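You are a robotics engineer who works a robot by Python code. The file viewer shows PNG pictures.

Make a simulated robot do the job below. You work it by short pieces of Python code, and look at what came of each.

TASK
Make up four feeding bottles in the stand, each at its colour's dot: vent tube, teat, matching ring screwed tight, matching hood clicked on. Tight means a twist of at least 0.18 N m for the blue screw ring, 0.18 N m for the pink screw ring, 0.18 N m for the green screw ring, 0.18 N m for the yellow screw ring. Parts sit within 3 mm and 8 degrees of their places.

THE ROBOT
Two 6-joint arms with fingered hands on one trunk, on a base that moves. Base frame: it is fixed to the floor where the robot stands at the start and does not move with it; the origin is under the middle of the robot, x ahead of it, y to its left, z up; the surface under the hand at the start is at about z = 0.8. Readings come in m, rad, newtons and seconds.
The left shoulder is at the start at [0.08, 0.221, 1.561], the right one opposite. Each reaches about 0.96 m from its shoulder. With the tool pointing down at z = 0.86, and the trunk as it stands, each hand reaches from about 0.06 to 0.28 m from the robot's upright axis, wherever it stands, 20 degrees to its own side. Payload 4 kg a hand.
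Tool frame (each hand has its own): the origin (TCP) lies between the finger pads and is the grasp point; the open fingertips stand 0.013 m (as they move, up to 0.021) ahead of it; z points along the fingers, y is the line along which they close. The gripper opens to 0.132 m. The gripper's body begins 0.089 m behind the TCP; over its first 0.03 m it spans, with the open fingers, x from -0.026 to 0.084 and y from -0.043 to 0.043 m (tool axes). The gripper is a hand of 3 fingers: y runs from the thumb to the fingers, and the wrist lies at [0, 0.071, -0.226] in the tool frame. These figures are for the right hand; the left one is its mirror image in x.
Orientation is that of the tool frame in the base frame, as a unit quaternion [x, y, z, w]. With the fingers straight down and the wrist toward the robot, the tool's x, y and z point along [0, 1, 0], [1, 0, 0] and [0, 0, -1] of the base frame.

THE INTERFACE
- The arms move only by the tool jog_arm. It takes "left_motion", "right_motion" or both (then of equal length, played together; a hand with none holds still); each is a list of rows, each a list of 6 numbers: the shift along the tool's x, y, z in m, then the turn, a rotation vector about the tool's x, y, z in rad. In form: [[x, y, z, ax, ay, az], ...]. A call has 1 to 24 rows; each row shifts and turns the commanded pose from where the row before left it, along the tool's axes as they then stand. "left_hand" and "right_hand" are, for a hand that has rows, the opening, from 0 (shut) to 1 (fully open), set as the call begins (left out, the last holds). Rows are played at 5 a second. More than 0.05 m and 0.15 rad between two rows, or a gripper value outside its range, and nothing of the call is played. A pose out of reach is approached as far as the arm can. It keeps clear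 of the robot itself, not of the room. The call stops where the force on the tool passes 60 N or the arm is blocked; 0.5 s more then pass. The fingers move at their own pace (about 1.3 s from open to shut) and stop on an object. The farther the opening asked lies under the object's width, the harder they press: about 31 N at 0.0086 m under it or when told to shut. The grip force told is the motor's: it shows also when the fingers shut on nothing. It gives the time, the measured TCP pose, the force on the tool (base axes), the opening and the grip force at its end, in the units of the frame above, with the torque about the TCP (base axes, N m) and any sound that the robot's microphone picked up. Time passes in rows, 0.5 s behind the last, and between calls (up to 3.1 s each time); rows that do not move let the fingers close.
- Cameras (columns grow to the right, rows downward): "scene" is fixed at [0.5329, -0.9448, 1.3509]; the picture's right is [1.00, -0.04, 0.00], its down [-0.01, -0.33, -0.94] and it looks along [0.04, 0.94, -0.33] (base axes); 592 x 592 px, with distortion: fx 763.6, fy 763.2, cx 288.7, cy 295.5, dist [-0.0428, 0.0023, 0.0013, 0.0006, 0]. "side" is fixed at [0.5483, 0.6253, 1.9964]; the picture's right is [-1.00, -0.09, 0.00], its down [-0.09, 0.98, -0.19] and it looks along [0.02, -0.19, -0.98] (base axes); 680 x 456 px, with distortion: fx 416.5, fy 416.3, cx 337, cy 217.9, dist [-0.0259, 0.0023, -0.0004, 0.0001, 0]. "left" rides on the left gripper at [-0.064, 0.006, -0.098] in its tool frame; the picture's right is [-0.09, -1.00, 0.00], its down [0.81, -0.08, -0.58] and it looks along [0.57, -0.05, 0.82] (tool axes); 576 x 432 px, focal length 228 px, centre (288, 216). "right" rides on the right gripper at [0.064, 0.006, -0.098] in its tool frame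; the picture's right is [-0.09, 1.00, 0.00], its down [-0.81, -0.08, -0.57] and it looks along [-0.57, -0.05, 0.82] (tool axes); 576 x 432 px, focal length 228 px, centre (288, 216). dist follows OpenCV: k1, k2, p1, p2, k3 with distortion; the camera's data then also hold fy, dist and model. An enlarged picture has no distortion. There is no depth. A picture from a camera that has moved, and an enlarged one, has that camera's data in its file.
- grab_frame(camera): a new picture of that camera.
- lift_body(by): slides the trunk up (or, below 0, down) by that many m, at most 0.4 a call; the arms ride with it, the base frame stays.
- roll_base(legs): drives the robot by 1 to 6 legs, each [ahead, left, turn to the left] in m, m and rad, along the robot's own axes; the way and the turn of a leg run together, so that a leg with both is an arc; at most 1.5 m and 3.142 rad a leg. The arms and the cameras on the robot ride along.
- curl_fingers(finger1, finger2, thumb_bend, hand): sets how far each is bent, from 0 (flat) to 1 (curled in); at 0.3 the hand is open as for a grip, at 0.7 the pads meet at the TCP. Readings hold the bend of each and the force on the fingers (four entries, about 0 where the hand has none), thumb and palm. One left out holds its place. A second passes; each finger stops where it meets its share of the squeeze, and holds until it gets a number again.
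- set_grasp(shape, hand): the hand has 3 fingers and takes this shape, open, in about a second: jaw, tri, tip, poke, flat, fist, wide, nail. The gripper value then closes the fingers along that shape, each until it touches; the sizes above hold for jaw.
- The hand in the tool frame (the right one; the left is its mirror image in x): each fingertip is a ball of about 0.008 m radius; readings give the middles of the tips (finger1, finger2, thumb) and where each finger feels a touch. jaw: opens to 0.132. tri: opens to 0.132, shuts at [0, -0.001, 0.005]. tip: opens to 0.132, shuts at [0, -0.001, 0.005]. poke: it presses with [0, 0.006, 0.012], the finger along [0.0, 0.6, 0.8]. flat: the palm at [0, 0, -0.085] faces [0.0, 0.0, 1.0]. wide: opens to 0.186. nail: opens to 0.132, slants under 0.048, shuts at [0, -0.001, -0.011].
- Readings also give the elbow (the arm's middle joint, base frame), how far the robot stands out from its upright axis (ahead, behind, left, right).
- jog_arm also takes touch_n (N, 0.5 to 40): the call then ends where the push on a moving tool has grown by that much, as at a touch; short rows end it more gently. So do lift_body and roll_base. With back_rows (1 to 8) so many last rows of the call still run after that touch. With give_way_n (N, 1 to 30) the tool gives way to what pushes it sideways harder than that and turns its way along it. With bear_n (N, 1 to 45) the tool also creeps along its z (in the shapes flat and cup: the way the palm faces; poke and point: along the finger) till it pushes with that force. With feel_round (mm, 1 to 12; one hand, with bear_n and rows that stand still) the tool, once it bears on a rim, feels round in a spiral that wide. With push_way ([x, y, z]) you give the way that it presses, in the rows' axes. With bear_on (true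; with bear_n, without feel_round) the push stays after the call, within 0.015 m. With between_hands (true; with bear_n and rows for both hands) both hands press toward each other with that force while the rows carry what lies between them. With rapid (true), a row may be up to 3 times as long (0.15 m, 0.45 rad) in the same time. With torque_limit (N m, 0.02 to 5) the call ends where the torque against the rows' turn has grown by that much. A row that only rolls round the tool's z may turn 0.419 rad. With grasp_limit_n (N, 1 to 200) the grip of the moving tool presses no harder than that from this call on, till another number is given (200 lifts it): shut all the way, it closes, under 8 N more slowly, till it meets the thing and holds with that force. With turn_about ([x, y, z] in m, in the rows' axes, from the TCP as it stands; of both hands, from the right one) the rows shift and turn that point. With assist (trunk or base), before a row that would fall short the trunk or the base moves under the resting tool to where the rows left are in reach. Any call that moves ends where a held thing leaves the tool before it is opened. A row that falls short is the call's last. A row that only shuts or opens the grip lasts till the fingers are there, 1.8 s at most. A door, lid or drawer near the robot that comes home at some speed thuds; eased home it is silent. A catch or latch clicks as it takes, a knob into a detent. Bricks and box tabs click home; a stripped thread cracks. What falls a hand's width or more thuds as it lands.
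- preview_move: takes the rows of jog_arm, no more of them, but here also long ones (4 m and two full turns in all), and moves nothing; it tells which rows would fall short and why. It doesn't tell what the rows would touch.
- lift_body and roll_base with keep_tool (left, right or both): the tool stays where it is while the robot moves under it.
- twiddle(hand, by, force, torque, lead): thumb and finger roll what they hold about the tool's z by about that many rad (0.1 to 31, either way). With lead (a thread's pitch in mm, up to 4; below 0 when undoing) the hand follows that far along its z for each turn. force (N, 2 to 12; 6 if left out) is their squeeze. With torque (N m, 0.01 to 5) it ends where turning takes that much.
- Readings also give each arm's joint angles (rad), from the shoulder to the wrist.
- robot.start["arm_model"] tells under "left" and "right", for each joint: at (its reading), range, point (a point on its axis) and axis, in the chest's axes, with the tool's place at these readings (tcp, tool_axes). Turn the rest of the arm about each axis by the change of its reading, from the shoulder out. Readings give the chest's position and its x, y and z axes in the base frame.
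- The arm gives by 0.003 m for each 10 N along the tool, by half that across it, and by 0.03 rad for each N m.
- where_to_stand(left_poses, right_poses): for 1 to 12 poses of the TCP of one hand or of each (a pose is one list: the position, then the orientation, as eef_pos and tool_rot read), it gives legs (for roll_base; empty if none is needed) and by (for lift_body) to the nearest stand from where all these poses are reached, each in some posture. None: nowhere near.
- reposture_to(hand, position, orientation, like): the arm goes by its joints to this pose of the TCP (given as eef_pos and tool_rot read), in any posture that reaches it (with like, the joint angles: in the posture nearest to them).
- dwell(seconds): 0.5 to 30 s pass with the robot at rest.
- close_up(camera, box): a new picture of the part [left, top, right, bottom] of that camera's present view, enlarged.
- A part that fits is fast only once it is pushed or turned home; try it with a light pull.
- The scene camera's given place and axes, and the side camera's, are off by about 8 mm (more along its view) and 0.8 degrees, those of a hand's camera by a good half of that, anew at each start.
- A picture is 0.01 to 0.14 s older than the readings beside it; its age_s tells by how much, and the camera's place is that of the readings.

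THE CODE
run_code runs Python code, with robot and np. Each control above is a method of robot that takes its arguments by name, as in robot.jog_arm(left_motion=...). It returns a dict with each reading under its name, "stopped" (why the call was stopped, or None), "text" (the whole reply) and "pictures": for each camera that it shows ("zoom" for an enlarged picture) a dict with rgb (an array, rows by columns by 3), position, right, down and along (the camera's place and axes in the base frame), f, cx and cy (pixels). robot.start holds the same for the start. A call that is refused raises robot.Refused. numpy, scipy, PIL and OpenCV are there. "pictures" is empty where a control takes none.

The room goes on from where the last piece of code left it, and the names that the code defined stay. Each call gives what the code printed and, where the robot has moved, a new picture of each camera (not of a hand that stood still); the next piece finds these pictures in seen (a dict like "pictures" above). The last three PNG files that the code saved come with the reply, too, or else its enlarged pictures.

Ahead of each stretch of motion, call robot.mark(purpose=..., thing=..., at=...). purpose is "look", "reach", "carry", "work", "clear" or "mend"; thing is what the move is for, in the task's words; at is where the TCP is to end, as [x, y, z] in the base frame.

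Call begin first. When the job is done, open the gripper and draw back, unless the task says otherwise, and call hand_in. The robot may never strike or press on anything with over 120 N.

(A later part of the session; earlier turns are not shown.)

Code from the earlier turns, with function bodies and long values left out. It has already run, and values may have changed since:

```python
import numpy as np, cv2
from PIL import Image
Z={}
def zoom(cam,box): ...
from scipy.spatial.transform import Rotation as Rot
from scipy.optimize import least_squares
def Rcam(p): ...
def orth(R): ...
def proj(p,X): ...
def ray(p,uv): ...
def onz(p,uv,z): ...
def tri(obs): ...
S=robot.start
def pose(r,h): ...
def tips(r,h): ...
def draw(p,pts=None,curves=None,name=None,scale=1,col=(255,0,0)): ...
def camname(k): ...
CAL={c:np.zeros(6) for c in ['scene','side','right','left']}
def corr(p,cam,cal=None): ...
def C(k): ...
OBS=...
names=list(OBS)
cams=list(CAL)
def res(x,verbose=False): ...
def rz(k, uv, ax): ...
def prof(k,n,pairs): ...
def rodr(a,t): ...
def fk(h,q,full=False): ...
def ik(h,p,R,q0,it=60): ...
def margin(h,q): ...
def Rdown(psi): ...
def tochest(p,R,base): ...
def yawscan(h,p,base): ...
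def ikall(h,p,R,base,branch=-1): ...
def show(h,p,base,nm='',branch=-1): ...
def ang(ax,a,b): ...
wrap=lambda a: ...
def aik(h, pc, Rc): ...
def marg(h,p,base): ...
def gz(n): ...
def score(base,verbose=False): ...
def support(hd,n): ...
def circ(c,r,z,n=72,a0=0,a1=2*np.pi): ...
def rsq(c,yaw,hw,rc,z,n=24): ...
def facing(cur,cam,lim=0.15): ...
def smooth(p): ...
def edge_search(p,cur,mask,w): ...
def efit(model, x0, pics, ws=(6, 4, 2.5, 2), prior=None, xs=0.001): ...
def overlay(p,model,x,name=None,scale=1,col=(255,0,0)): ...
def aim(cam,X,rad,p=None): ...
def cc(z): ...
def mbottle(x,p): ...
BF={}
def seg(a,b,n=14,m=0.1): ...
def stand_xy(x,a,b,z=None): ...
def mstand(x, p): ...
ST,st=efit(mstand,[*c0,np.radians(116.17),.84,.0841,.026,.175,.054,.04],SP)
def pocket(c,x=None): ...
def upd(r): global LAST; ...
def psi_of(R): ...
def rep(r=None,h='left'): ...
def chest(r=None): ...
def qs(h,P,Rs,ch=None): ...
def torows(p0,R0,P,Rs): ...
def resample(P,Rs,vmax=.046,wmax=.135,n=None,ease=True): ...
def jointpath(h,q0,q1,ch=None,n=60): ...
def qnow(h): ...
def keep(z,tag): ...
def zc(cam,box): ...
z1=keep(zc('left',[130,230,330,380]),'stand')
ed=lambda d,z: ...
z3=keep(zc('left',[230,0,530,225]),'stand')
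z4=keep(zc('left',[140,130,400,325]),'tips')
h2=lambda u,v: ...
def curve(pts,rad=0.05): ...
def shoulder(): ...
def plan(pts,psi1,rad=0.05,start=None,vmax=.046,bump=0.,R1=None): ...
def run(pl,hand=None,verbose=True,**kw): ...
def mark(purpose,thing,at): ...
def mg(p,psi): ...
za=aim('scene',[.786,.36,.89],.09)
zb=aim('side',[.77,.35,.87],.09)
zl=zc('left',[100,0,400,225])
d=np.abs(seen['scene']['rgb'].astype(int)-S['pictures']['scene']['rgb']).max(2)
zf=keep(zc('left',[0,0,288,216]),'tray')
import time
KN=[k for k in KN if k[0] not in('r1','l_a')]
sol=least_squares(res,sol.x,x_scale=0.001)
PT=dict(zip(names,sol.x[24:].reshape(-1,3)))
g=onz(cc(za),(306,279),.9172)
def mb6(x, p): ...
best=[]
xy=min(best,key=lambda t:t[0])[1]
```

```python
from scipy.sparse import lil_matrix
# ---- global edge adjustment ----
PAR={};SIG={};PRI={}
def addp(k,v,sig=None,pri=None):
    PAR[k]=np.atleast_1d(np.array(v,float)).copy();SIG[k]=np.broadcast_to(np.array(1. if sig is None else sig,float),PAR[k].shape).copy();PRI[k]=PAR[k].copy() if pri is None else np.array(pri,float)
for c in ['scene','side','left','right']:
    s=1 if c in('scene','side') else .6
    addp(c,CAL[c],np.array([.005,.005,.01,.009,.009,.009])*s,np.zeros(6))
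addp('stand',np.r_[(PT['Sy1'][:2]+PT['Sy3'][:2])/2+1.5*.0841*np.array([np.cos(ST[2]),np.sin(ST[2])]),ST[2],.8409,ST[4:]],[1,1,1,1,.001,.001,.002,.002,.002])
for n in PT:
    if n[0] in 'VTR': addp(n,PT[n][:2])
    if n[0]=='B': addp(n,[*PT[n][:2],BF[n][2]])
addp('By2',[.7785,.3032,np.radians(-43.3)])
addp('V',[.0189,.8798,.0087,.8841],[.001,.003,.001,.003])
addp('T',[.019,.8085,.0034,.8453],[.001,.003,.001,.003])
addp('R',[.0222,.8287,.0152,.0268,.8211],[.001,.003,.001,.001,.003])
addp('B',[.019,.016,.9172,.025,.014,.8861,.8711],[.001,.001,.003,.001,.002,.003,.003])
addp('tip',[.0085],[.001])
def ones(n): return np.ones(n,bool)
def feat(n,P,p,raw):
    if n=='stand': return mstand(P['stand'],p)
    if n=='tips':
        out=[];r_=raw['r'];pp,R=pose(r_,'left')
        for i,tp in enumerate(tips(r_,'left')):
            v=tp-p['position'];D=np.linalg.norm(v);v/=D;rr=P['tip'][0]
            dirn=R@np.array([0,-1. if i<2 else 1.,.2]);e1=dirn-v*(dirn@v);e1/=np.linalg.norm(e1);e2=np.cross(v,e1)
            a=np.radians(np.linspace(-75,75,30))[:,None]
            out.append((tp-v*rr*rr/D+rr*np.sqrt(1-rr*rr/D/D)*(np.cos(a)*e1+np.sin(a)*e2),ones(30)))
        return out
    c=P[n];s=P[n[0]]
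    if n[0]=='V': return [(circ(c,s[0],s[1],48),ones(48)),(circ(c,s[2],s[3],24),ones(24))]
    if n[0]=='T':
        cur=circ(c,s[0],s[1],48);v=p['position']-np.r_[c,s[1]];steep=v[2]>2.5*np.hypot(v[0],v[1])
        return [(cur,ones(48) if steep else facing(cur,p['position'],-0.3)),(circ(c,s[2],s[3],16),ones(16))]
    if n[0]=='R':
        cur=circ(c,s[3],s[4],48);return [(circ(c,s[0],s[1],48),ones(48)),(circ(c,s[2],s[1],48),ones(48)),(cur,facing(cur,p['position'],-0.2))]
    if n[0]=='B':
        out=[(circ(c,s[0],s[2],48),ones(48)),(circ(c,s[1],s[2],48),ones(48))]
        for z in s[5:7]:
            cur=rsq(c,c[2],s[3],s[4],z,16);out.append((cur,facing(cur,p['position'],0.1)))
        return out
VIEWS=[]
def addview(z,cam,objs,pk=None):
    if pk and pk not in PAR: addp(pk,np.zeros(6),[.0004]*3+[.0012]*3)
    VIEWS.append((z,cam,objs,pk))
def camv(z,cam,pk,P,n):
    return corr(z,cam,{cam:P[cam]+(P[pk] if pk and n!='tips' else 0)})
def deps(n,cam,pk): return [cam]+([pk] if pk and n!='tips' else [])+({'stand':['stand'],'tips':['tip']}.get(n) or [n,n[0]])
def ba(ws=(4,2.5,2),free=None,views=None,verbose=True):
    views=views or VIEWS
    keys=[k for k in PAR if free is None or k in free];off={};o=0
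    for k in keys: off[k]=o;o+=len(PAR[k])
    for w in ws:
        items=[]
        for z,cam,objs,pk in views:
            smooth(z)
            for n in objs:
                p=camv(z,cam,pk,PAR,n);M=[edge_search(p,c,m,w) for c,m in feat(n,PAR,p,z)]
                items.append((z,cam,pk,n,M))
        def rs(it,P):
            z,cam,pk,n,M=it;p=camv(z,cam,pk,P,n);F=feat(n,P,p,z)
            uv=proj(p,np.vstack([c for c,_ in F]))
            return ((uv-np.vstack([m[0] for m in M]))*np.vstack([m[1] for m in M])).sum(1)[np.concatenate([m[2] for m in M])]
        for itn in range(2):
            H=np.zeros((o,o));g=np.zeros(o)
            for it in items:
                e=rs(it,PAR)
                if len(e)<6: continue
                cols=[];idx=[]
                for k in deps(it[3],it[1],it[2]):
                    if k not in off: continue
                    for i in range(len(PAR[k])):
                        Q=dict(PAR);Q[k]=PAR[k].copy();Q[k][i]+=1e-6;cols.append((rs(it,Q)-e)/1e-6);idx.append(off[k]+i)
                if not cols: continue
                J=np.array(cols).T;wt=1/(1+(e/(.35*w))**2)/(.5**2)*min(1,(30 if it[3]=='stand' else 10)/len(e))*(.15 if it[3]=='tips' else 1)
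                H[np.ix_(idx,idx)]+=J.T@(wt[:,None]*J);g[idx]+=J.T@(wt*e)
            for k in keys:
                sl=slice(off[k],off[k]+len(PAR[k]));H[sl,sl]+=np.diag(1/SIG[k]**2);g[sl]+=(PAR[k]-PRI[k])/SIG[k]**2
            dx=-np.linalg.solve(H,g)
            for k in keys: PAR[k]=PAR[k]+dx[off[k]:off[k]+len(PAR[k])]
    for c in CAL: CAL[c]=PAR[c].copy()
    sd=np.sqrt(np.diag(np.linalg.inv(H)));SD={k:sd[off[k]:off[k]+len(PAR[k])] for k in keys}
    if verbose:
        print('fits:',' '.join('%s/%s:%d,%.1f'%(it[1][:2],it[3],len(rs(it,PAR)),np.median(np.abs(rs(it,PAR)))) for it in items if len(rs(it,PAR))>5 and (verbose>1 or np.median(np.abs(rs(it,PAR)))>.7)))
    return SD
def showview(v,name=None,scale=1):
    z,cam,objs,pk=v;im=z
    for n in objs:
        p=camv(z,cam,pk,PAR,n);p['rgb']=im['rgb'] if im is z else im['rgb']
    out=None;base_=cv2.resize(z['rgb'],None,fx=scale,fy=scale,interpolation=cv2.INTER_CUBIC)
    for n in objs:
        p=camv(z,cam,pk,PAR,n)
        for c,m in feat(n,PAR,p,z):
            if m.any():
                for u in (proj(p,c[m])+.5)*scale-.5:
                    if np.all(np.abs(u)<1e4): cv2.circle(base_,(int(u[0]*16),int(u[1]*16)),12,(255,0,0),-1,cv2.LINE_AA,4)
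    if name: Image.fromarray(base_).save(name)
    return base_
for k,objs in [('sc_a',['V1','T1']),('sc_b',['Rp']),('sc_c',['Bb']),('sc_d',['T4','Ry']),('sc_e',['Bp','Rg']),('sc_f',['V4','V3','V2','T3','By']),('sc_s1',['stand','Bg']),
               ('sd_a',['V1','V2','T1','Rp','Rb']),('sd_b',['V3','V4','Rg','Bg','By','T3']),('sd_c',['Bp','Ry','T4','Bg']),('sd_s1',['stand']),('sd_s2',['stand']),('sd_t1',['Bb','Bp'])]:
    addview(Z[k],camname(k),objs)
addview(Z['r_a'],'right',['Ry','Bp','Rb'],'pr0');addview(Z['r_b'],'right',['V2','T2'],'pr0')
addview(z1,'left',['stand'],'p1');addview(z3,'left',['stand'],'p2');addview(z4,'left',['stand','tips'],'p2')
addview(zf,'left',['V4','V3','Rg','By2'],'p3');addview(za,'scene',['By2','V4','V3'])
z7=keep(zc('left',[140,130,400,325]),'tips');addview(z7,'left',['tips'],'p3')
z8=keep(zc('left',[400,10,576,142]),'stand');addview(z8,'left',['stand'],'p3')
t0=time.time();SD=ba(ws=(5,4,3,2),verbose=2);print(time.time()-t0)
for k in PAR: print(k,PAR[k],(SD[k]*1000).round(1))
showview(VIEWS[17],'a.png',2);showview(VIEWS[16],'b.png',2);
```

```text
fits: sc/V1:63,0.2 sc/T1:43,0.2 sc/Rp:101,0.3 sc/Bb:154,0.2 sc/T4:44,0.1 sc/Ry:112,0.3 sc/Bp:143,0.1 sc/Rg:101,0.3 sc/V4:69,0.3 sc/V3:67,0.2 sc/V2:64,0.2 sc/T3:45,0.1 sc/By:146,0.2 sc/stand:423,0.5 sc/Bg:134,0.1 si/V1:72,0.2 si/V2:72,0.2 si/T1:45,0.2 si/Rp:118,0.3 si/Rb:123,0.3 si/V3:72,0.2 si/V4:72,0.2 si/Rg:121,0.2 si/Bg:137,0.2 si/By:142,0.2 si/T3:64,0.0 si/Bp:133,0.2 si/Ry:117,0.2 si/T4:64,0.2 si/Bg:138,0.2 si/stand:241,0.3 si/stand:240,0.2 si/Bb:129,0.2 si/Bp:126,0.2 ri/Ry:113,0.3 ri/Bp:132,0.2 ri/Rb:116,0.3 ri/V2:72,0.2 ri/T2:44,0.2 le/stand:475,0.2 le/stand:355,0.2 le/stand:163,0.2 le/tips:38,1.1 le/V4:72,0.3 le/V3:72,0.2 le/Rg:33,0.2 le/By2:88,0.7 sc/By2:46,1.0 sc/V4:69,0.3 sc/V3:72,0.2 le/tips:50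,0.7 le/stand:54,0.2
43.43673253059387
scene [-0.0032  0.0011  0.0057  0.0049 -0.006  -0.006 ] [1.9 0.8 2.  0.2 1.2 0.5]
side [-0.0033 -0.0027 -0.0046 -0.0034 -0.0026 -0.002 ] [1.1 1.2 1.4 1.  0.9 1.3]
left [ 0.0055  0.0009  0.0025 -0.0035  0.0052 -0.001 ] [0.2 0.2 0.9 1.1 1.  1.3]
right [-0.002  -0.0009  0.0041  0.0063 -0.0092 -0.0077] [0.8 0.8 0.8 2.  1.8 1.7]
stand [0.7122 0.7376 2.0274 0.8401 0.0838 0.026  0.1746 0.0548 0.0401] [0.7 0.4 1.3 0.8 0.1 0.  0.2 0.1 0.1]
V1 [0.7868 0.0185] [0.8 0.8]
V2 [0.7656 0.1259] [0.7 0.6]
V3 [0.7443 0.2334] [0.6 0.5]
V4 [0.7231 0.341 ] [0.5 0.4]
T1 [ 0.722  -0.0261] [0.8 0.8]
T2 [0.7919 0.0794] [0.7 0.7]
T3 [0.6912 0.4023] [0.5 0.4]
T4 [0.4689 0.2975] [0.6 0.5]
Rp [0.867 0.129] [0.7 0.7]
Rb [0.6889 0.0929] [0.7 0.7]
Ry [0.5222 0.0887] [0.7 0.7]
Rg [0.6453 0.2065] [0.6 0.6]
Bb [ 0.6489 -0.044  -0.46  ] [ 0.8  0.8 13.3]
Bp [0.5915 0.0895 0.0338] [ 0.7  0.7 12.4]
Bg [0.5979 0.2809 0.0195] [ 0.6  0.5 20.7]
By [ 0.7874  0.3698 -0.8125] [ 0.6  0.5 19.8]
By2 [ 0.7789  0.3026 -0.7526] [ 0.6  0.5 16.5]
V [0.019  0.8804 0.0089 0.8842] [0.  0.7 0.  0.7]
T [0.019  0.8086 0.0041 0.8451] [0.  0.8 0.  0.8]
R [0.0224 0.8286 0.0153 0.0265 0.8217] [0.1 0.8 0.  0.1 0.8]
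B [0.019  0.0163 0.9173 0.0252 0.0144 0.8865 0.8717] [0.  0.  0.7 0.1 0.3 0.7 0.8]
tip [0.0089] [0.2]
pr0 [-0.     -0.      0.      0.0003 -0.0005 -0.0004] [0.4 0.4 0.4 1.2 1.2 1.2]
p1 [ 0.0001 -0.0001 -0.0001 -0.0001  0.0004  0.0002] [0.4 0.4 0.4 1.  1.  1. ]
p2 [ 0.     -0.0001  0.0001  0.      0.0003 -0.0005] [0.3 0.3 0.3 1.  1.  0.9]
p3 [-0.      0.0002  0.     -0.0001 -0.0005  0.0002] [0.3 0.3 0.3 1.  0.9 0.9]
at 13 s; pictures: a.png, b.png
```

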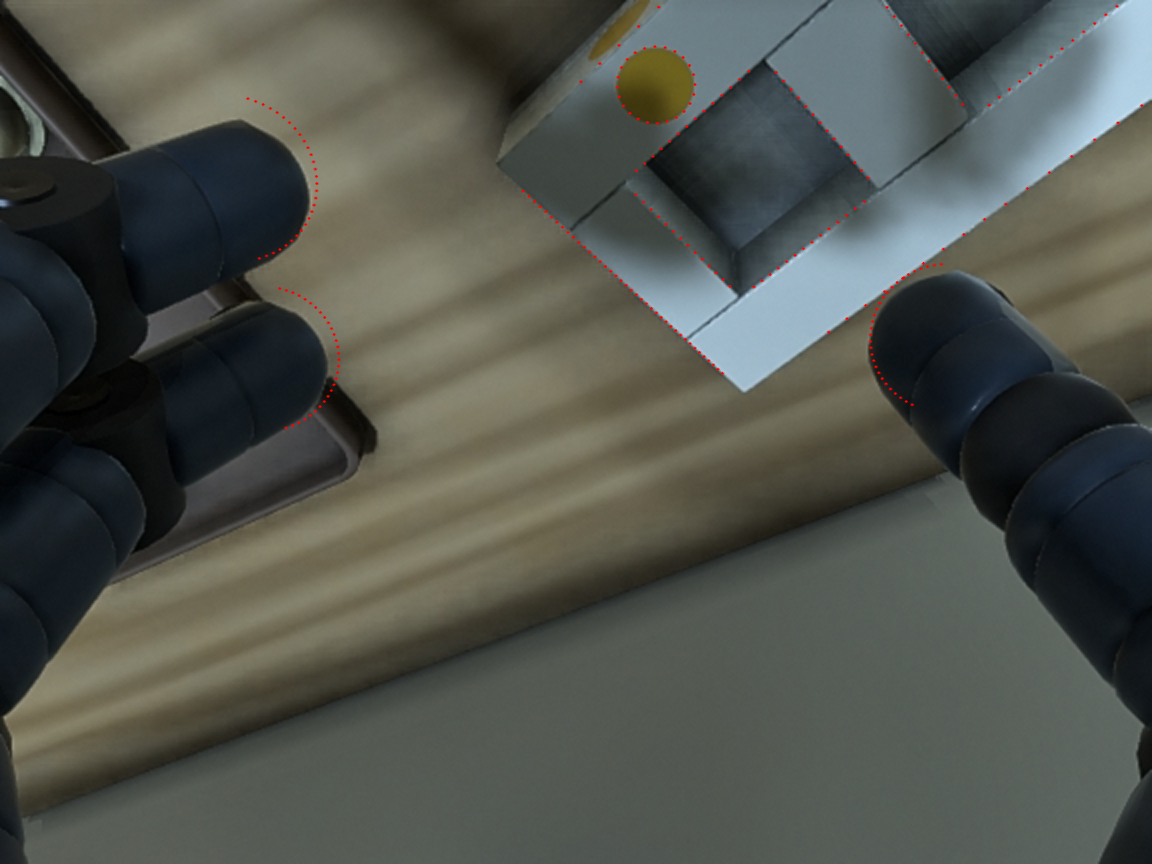

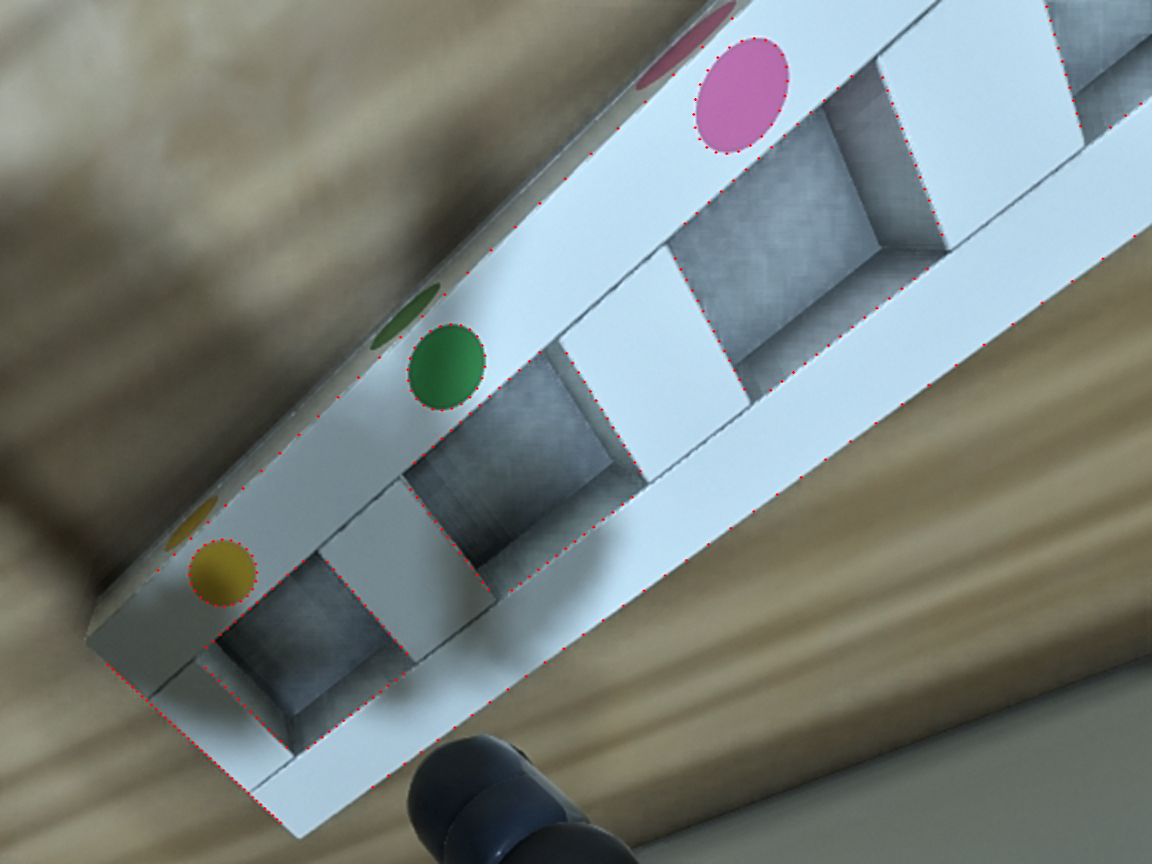

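```python
addp('tip',[.0078],[.0002])
PAR['left'][1]-=.001
SD=ba(ws=(9,),free=['left','tip'],views=[(z4,'left',['tips'],None),(z7,'left',['tips'],None)],verbose=2);print(PAR['left'],PAR['tip'])
showview((z4,'left',['tips'],None),'a.png',2)
SD=ba(ws=(7,4,3,2.5),verbose=1)
for k in ['scene','side','left','stand','By2','V4','Bb','B','V','tip','p1','p2','p3']: print(k,PAR[k],(SD[k]*1000).round(1))
showview((z7,'left',['tips'],None),'b.png',2);showview(VIEWS[19],'c.png',2);
```

```text
fits: le/tips:88,2.0 le/tips:77,4.0
[0.0058 0.0009 0.0005 0.0003 0.0043 0.0072] [0.0078]
fits: sc/Rp:123,0.8 sc/Rg:108,0.7 le/tips:49,0.8 le/By2:85,0.9 sc/By2:76,1.7
scene [-0.0034  0.0003  0.0055  0.0048 -0.0065 -0.0064] [1.9 0.7 2.  0.2 1.2 0.5]
side [-0.002  -0.0023 -0.0054 -0.0032 -0.0029 -0.0026] [1.1 1.2 1.3 1.  0.9 1.3]
left [ 0.0056  0.0004  0.0012 -0.0035  0.0056 -0.0014] [0.2 0.2 0.7 1.1 1.  1.3]
stand [0.7111 0.738  2.028  0.8408 0.0838 0.026  0.1746 0.0548 0.0401] [0.6 0.4 1.3 0.6 0.1 0.  0.2 0.1 0.1]
By2 [ 0.7778  0.3027 -0.7602] [ 0.5  0.5 19. ]
V4 [0.7222 0.3414] [0.5 0.4]
Bb [ 0.6483 -0.0436 -0.4585] [ 0.8  0.8 13. ]
B [0.019  0.0163 0.9179 0.0251 0.0144 0.8871 0.8723] [0.  0.  0.6 0.1 0.3 0.6 0.6]
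V [0.019  0.8811 0.0089 0.8849] [0.  0.6 0.  0.6]
tip [0.008] [0.1]
p1 [ 0.0002 -0.0001 -0.0001 -0.0002  0.0007  0.0001] [0.4 0.4 0.4 1.  1.  1. ]
p2 [-0.0001 -0.0001  0.0001  0.0001  0.0002 -0.0006] [0.3 0.3 0.3 1.  1.  0.9]
p3 [-0.      0.0002  0.0001 -0.0001 -0.0006  0.0003] [0.3 0.3 0.3 1.  0.9 0.9]
at 13 s; pictures: a.png, b.png, c.png
```

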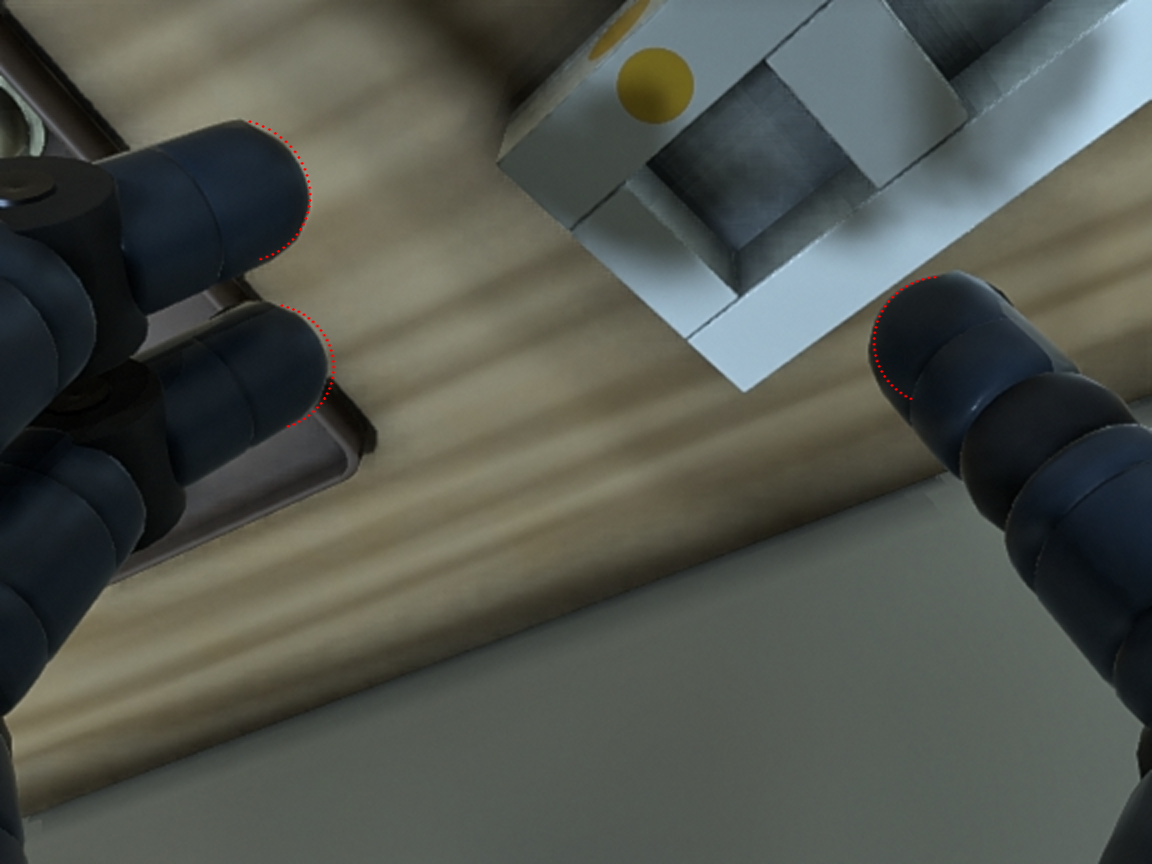

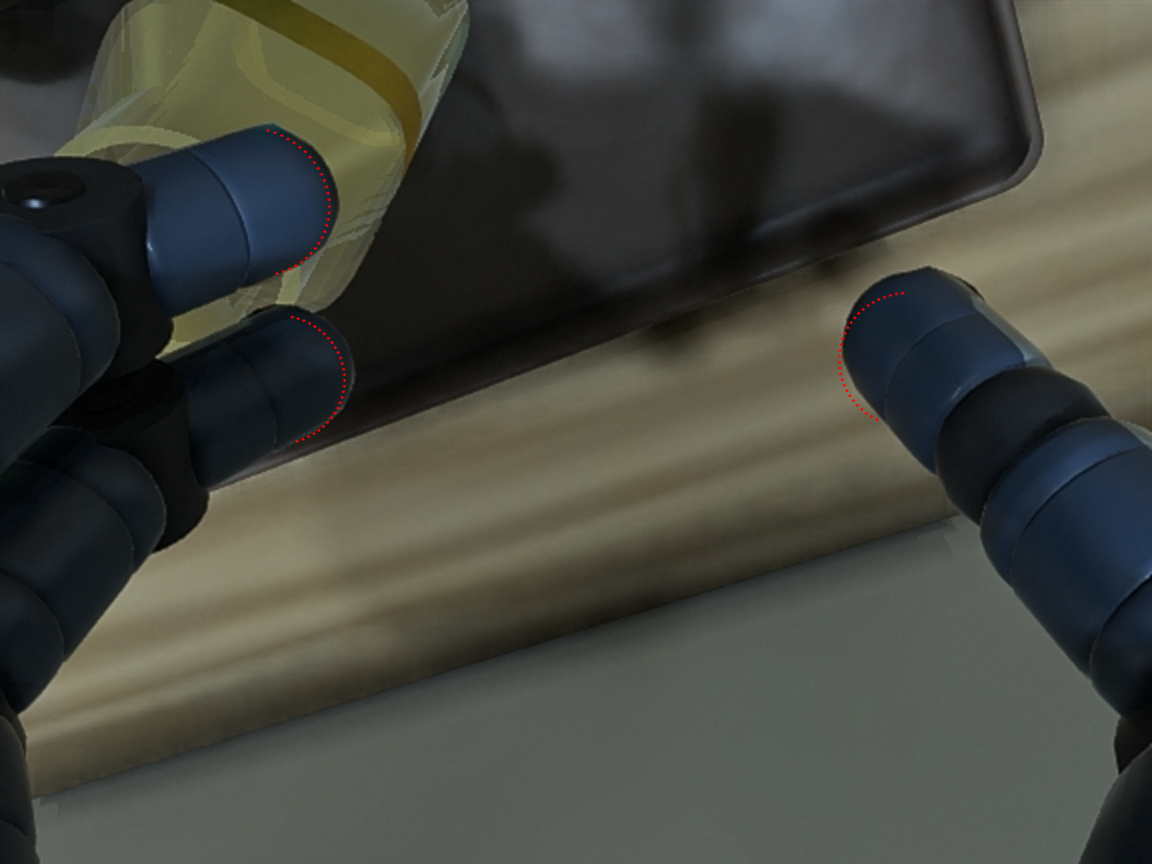

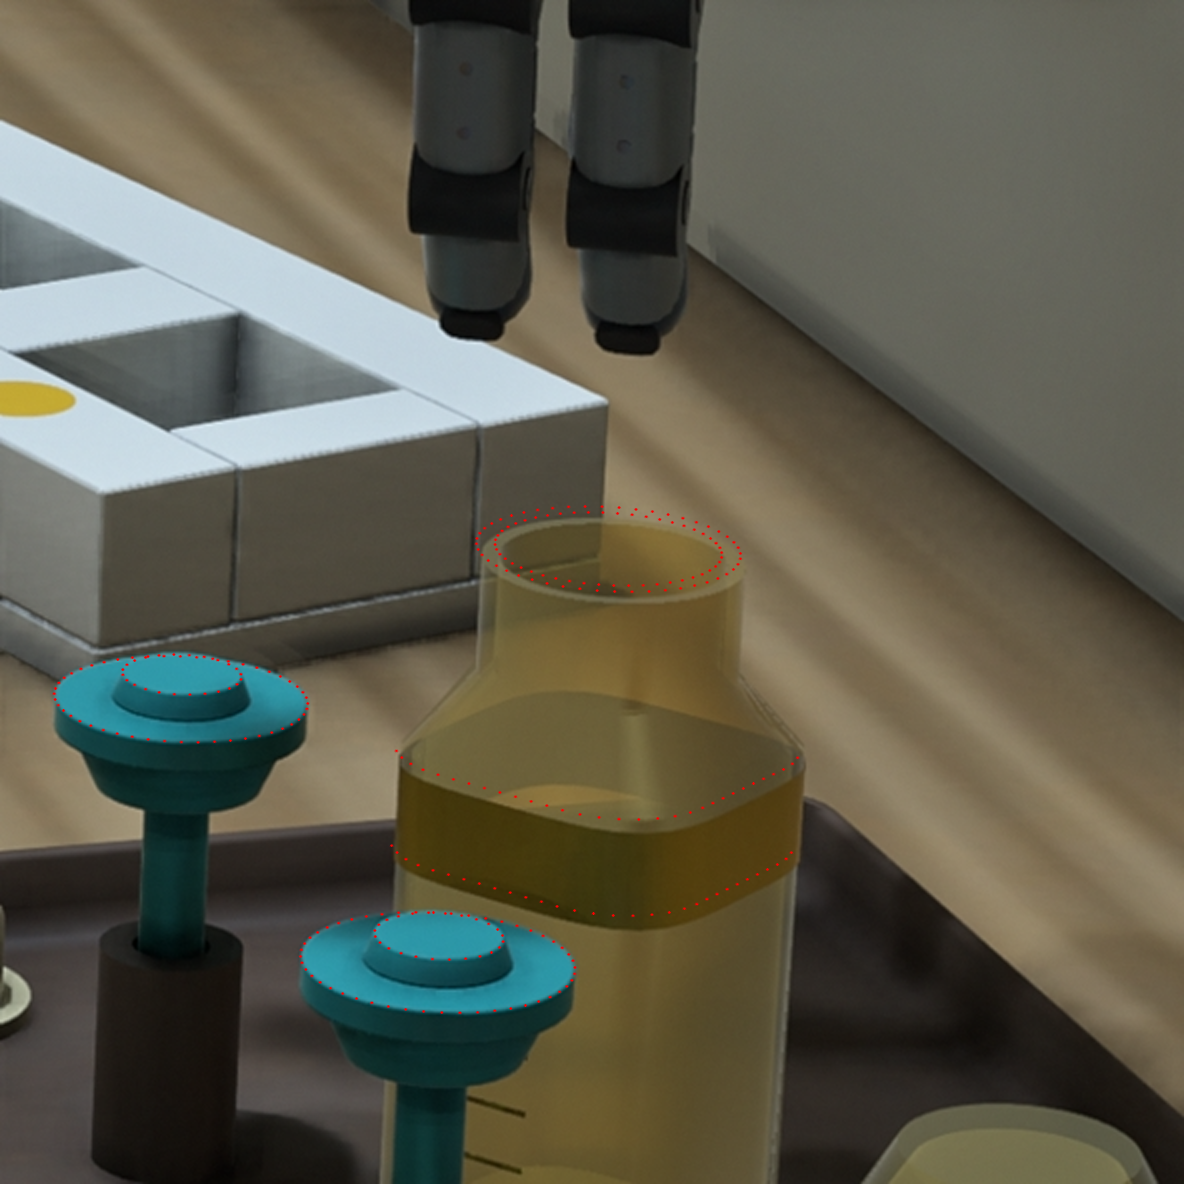

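```python
for box,n in [([305,375,404,474],'Bb'),([275,332,374,431],'Bp'),([255,285,354,384],'Bg')]:
    z=zc('scene',box);x,st=efit(mb6,[*PAR[n][:2],.9175,PAR[n][2],0,0],[cc(z)],prior=lambda y:np.r_[(y[:2]-PAR[n][:2])/.00002,y[4:]/.001],ws=(10,6,4,2));print(n,x,st,z['age_s'])
z=zc('scene',[355,275,454,374]);x,st=efit(mb6,[*PAR['By2'][:2],.916,PAR['By2'][2],0,0],[cc(z)],prior=lambda y:np.r_[(y[1]-PAR['By2'][1])/.00002,y[4:]/.001],ws=(10,6,4,2));print(x,st,z['age_s'])
zz=zc('scene',[205,330,304,429])
Image.fromarray(np.hstack([zz['rgb'],np.clip(np.abs(zz['rgb'].astype(int)-Z['sc_d']['rgb'])*4,0,255).astype(np.uint8)])).save('a.png')
overlay(cc(z),mb6,x,'b.png',2);
```

```text
Bb [ 0.6483 -0.0436  0.918  -0.4696  0.0014 -0.0002] (239, 0.42) 0.104
Bp [ 0.5907  0.0899  0.9181  0.0468  0.0004 -0.    ] (215, 0.41) 0.104
Bg [ 0.5971  0.2813  0.9181  0.0502  0.0001 -0.    ] (215, 0.4) 0.104
[ 0.7787  0.3027  0.9161 -0.7587  0.0051 -0.0002] (228, 0.25) 0.104
at 13 s; pictures: a.png, b.png
```

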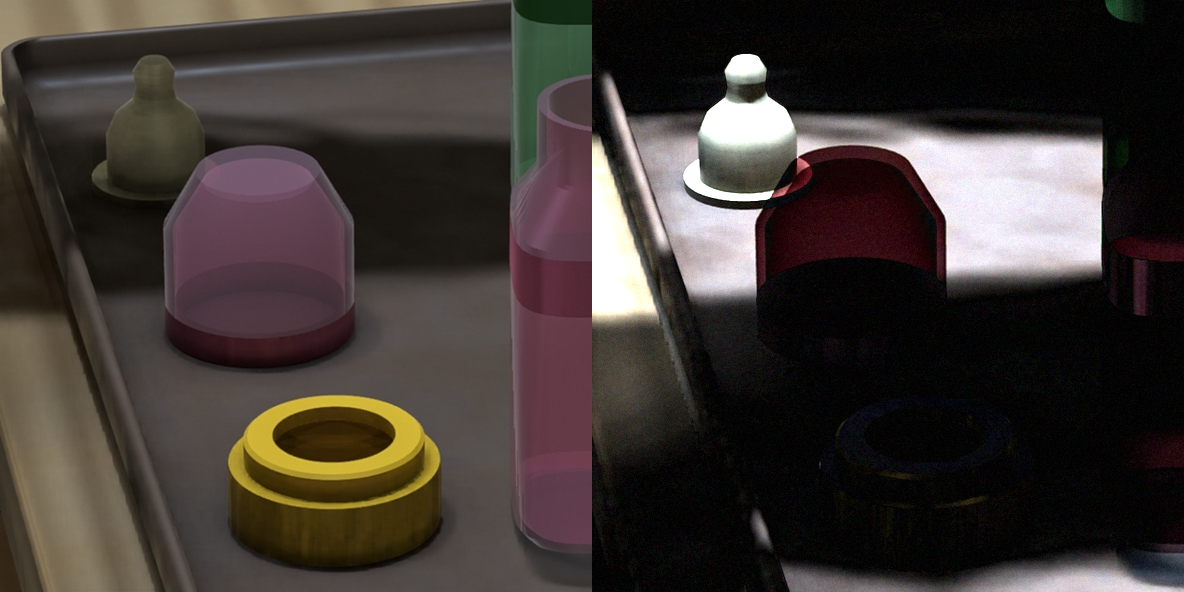

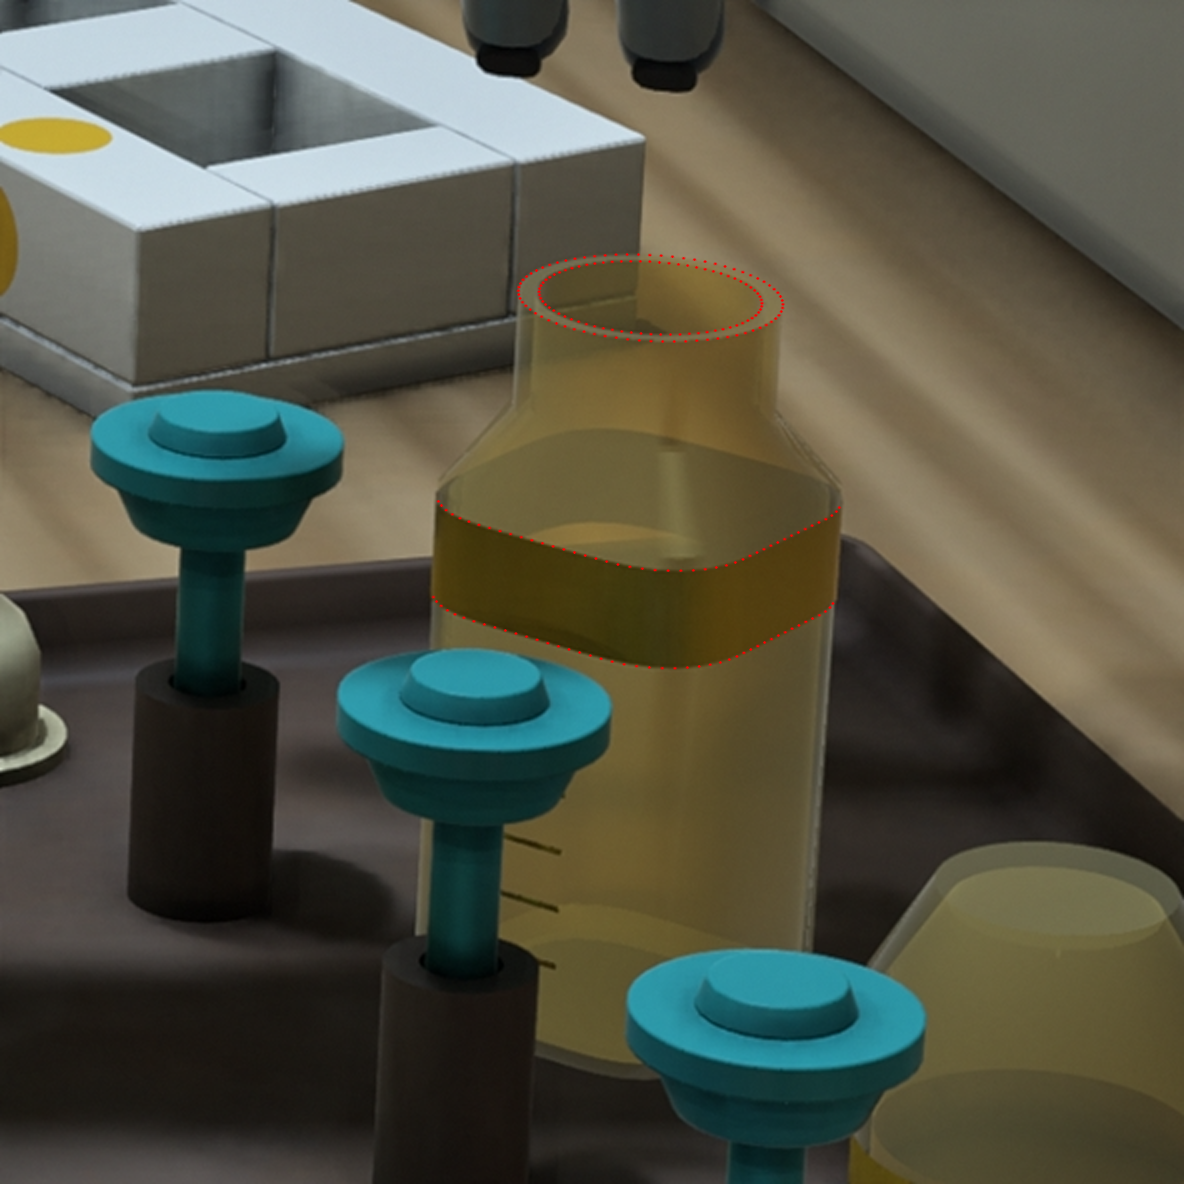

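```python
VIEWS=[(z,c,[o for o in ob if o!='By2'],pk) for z,c,ob,pk in VIEWS]
SD=ba(ws=(3,2),verbose=1);ST=PAR['stand']
for k in ['left','stand','B']: print(k,PAR[k])
xy,st=efit(mb6,xy,[cc(za),cc(zf),cc(zb)],prior=lambda y:y[4:]/.01,ws=(6,4,2.5,2));print(xy,st)
for psi in (250,253,256): print(psi,mg([*xy[:2],.914],psi),mg([*xy[:2],.99],psi),mg([*pocket('y')[:2],.98],psi-20.4),mg([*pocket('y')[:2],.914],psi-20.4))
pl=plan([[xy[0],xy[1],.953],[xy[0],xy[1],.94]],254,rad=.015,vmax=.03);print(pl['P'],pl['m'])
mark('reach','yellow bottle',[xy[0],xy[1],.914])
r=run(pl)
```

```text
fits: 
left [ 0.0056  0.0005  0.0012 -0.0029  0.0052 -0.0022]
stand [0.711  0.7379 2.028  0.8407 0.0838 0.026  0.1746 0.0548 0.0402]
B [0.019  0.0163 0.9181 0.0251 0.0143 0.8872 0.8723]
[ 0.7788  0.3033  0.9159 -0.7585  0.0039 -0.0064] (519, 0.47)
250 (0.3, 4) (0.15, 4) (0.14, 5) (0.18, 5)
253 (0.27, 4) (0.13, 4) (0.19, 5) (0.23, 5)
256 (0.25, 4) (0.1, 4) (0.24, 5) (0.29, 5)
[[0.7846 0.3581 0.9541]
 [0.7825 0.3386 0.9537]
 [0.7802 0.3172 0.9533]
 [0.7788 0.3037 0.9477]
 [0.7788 0.3033 0.94  ]] [0.2646 0.2365 0.2061 0.1979 0.2123]
t 14.8 stop None | p [0.7812 0.3029 0.9387] psi 254.0 z [ 0.0031 -0.0065 -1.    ] | F [-0.4, -0.2, 0.6] T [0.0, 0.01, -0.04] | w 0.0591 g 0.1 | q [0.506, 0.38, 0.0, 1.639, -0.698, -1.796, -1.995]
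   > left joints allow a turn about the tool's z of: [1.047, -0.349]
   err mm [ 2.4476 -0.3704 -1.3   ]
at 15 s; pictures: scene, left, side
```

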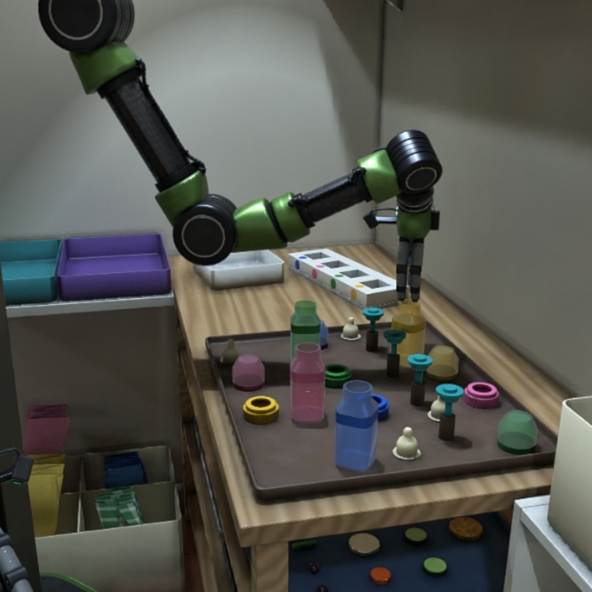

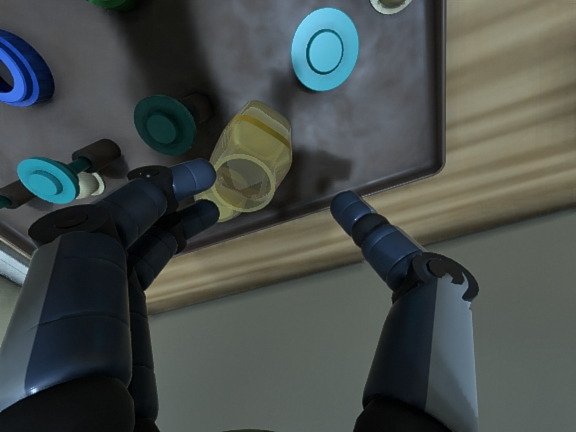

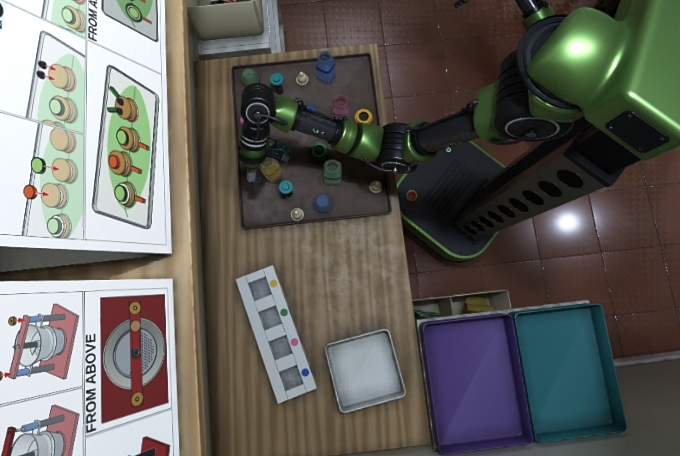

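```python
print('reply',r['pictures']['left']['position'],r['pictures']['left']['along'],'seen',seen['left']['position'],seen['left']['along'])
print('prev zoom',zl['position'],zl['along'], 'prev reading',zf['r']['left_eef_pos'],zf['r']['left_tool_rot'])
# nominal mount from the start picture
def mount(pic,rr):
    p,R=pose(rr,'left');return R.T@(pic['position']-p),orth(Rcam(pic))@R
for pic,rr in [(S['pictures']['left'],S),(z1,z1['r']),(z3,z3['r']),(zf,zf['r']),(r['pictures']['left'],r),(seen['left'],r)]:
    a,b=mount(pic,rr);print(a,b.ravel())
za=aim('scene',[.778,.29,.89],.06);zl=zc('left',[150,60,370,225]);zb=aim('side',[.77,.29,.87],.07)
g=onz(cc(zl),((245-150)*576/220,(183-60)*576/220),.918);print(g)
xy2,st=efit(mb6,[g[0],g[1],.918,np.radians(-43),0,0],[cc(za),cc(zl)],prior=lambda y:y[4:]/.003,ws=(10,6,4,2.5,2));print(xy2,np.degrees(xy2[3]),st)
overlay(cc(za),mb6,xy2,'a.png',1);overlay(cc(zl),mb6,xy2,'b.png',2);overlay(cc(zb),mb6,xy2,'c.png',1);
```

```text
Traceback (most recent call last):
  File "code34", line 2, in <module>
    print('reply',r['pictures']['left']['position'],r['pictures']['left']['along'],'seen',seen['left']['position'],seen['left']['along'])
                  ~~~~~~~~~~~~~^^^^^^^^
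KeyError: 'left'
at 15 s; pictures: none, as the robot has not moved
```

```python
print('seen',seen['left']['position'],seen['left']['along'])
def mount(pic,rr):
    p,R=pose(rr,'left');return R.T@(pic['position']-p),orth(Rcam(pic))@R
for pic,rr in [(S['pictures']['left'],S),(z1,z1['r']),(z3,z3['r']),(zf,zf['r']),(seen['left'],r)]:
    a,b=mount(pic,rr);print(a,b.ravel())
gf=robot.grab_frame(camera='left');print(gf['text'],gf.keys())
za=aim('scene',[.778,.29,.89],.06);zl=zc('left',[150,60,370,225]);zb=aim('side',[.77,.29,.87],.07)
g=onz(cc(zl),((245-150)*576/220,(183-60)*576/220),.918);print(g)
xy2,st=efit(mb6,[g[0],g[1],.918,np.radians(-43),0,0],[cc(za),cc(zl)],prior=lambda y:y[4:]/.003,ws=(10,6,4,2.5,2));print(xy2,np.degrees(xy2[3]),st)
overlay(cc(za),mb6,xy2,'a.png',1);overlay(cc(zl),mb6,xy2,'b.png',2);overlay(cc(zb),mb6,xy2,'c.png',1);
```

```text
seen [0.717  0.3157 1.0389] [ 0.5686 -0.1103 -0.8152]
[-0.0649  0.0058 -0.0992] [-0.0933 -0.9956  0.0004  0.8145 -0.0765 -0.5751  0.5726 -0.0534  0.8181]
[-0.0638  0.0072 -0.0986] [-0.0928 -0.9957  0.0025  0.8153 -0.0775 -0.5739  0.5716 -0.0512  0.8189]
[-0.0634  0.0056 -0.0991] [-0.0917 -0.9958  0.0005  0.8149 -0.0753 -0.5747  0.5723 -0.0523  0.8184]
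[-0.0645  0.0046 -0.0976] [-0.0941 -0.9956  0.0002  0.8132 -0.0769 -0.5769  0.5744 -0.0542  0.8168]
[-0.0648  0.0059 -0.1005] [-0.0937 -0.9956 -0.0012  0.8142 -0.076  -0.5757  0.573  -0.0549  0.8177]
taken dict_keys(['stopped', 'text', 'taken', 'pictures'])
[0.7757 0.2849 0.918 ]
[ 0.7762  0.2831  0.9185 -0.7414  0.0026 -0.0097] -42.48109269604618 (368, 0.55)
at 15 s; pictures: a.png, b.png, c.png
```

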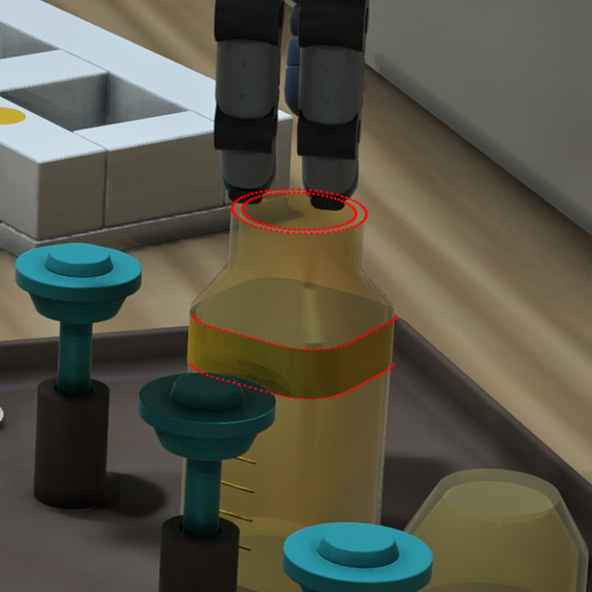

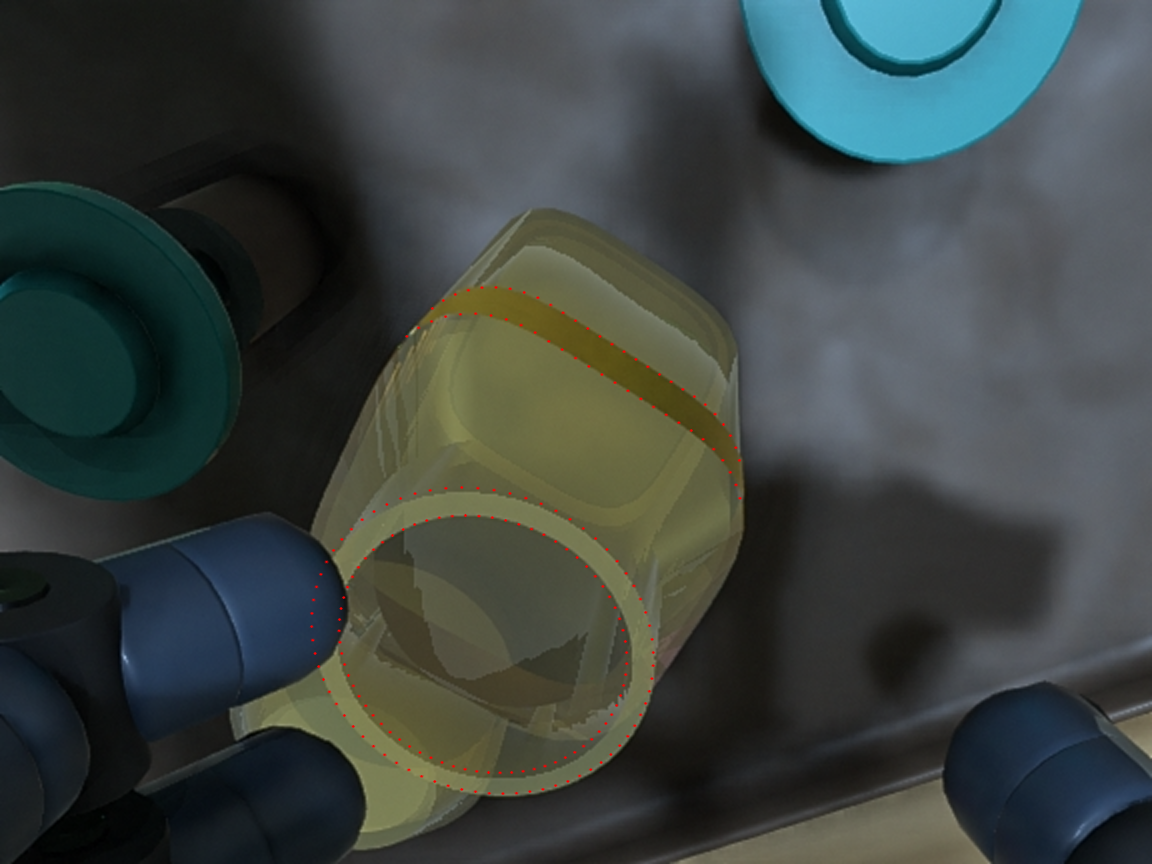

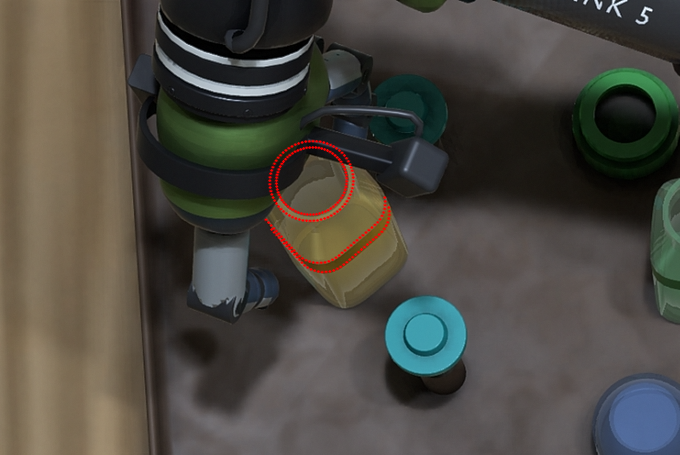

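```python
MS=[mount(pic,rr) for pic,rr in [(S['pictures']['left'],S),(z1,z1['r']),(z3,z3['r']),(zf,zf['r']),(seen['left'],r)]]
al=np.mean([b[2] for a,b in MS],0);al/=np.linalg.norm(al);rt=np.cross(al,[0,0,1.]);rt/=np.linalg.norm(rt);rt*=np.sign(-rt[1])
MR=np.array([rt,np.cross(al,rt),al]);MP=np.array([-0.0641,0.00595,-0.0984]);print(MR)
def toolpose(pic):
    R=orth(Rcam(pic)).T@MR;return np.array(pic['position'])-R@MP,R
def now():
    return toolpose(robot.grab_frame(camera='left')['pictures']['left'])
def applyrows(p,R,rows):
    for w in rows: p=p+R@np.array(w[:3]);R=R@Rot.from_rotvec(w[3:]).as_matrix()
    return p,R
pa,Ra=toolpose(zf);pb,Rb_=now();pe,Re=applyrows(pa,Ra,pl['rows'])
print(pa,Ra[:,2],pb,Rb_[:,2],'diff',(pb-pe)*1000,Rot.from_matrix(Rb_@Re.T).as_rotvec())
print(toolpose(z3)[0],toolpose(z3)[1][:,2],toolpose(z1)[0],toolpose(z1)[1][:,2],toolpose(S['pictures']['left'])[0],toolpose(S['pictures']['left'])[1][:,2])
print([now()[0] for i in range(3)])
```

```text
[[-0.0925 -0.9957  0.    ]
 [ 0.8145 -0.0756 -0.5752]
 [ 0.5728 -0.0532  0.818 ]]
[0.7858 0.3694 0.9536] [-0.0036  0.0023 -1.    ] [0.7807 0.3033 0.9408] [ 0.0039 -0.0054 -1.    ] diff [ 1.5484 -1.4075  1.4451] [-0.0048 -0.0019 -0.0001]
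[0.7002 0.6098 1.0126] [ 0.0011 -0.0007 -1.    ] [0.2602 0.7369 1.0117] [-0.0008 -0.0029 -1.    ] [0.2602 0.738  1.0279] [-0.001  -0.0016 -1.    ]
[array([0.7807, 0.3033, 0.9408]), array([0.7807, 0.3033, 0.9408]), array([0.7807, 0.3033, 0.9408])]
at 15 s; pictures: none, as the robot has not moved
```

```python
def tipsw(z):
    p,R=toolpose(z['_pose'] if '_pose' in z else z);return p+np.array(z['r']['left_fingertips'])@R.T,R
_feat0=feat
def feat(n,P,p,raw):
    if n=='tips':
        out=[];TT,R=tipsw(raw)
        for i,tp in enumerate(TT):
            v=tp-p['position'];D=np.linalg.norm(v);v/=D;rr=P['tip'][0]
            dirn=R@np.array([0,-1. if i<2 else 1.,.2]);e1=dirn-v*(dirn@v);e1/=np.linalg.norm(e1);e2=np.cross(v,e1)
            a=np.radians(np.linspace(-75,75,30))[:,None]
            out.append((tp-v*rr*rr/D+rr*np.sqrt(1-rr*rr/D/D)*(np.cos(a)*e1+np.sin(a)*e2),ones(30)))
        return out
    return _feat0(n,P,p,raw)
zf2=keep(zc('left',[0,0,400,300]),'tray');keep(zl,'By');keep(za,'By');keep(zb,'By')
addp('By3',[xy2[0],xy2[1],xy2[3]])
addview(zf2,'left',['V4','V3','V2','Rb','By3'],'p4');addview(zl,'left',['By3'],'p4');addview(za,'scene',['By3']);addview(zb,'side',['By3','V4','Rg'])
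for k in ['p1','p2','p3','p4','pr0']: SIG[k][:]=[.001]*3+[.003]*3
SD=ba(ws=(5,4,2.5,2),verbose=1);ST=PAR['stand']
for k in ['scene','side','left','stand','By3','V4','Bb','B','tip','p1','p2','p3','p4']: print(k,PAR[k],(SD[k]*1000).round(1))
showview(VIEWS[-4],'a.png',2);showview((z7,'left',['tips'],None),'b.png',1);
```

```text
fits: 
scene [-0.0039 -0.0003  0.0037  0.0045 -0.006  -0.0058] [2.4 0.8 2.6 0.2 1.6 0.6]
side [-0.0027 -0.0024 -0.0076 -0.0038 -0.0026 -0.0021] [1.2 1.3 1.8 0.9 0.9 1.7]
left [ 0.0063  0.0008  0.001  -0.0022  0.0057 -0.0013] [0.2 0.3 0.7 1.7 1.7 1.8]
stand [0.7118 0.7391 2.0275 0.8405 0.0839 0.0261 0.175  0.0549 0.0402] [0.9 0.8 1.8 0.7 0.1 0.1 0.3 0.1 0.1]
By3 [ 0.7765  0.2841 -0.7434] [0.7 0.7 9.8]
V4 [0.7226 0.3417] [0.7 0.6]
Bb [ 0.6484 -0.0438 -0.4606] [ 1.   1.1 13.2]
B [0.019  0.0164 0.9181 0.0251 0.0143 0.8872 0.8723] [0.  0.  0.7 0.1 0.3 0.7 0.7]
tip [0.0079] [0.1]
p1 [ 0.0005 -0.0003 -0.0004 -0.0015  0.0011  0.0003] [0.9 0.8 0.8 1.9 1.9 1.7]
p2 [ 0.      0.0001  0.0004 -0.0007  0.0008 -0.0004] [0.7 0.7 0.6 2.1 2.  1.7]
p3 [-0.0001  0.0004  0.0005 -0.     -0.0013 -0.0008] [0.6 0.6 0.5 1.9 1.6 1.6]
p4 [-0.0001 -0.0003  0.0005  0.0018  0.001  -0.0003] [0.6 0.6 0.6 1.9 1.7 1.5]
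at 15 s; pictures: a.png, b.png
```

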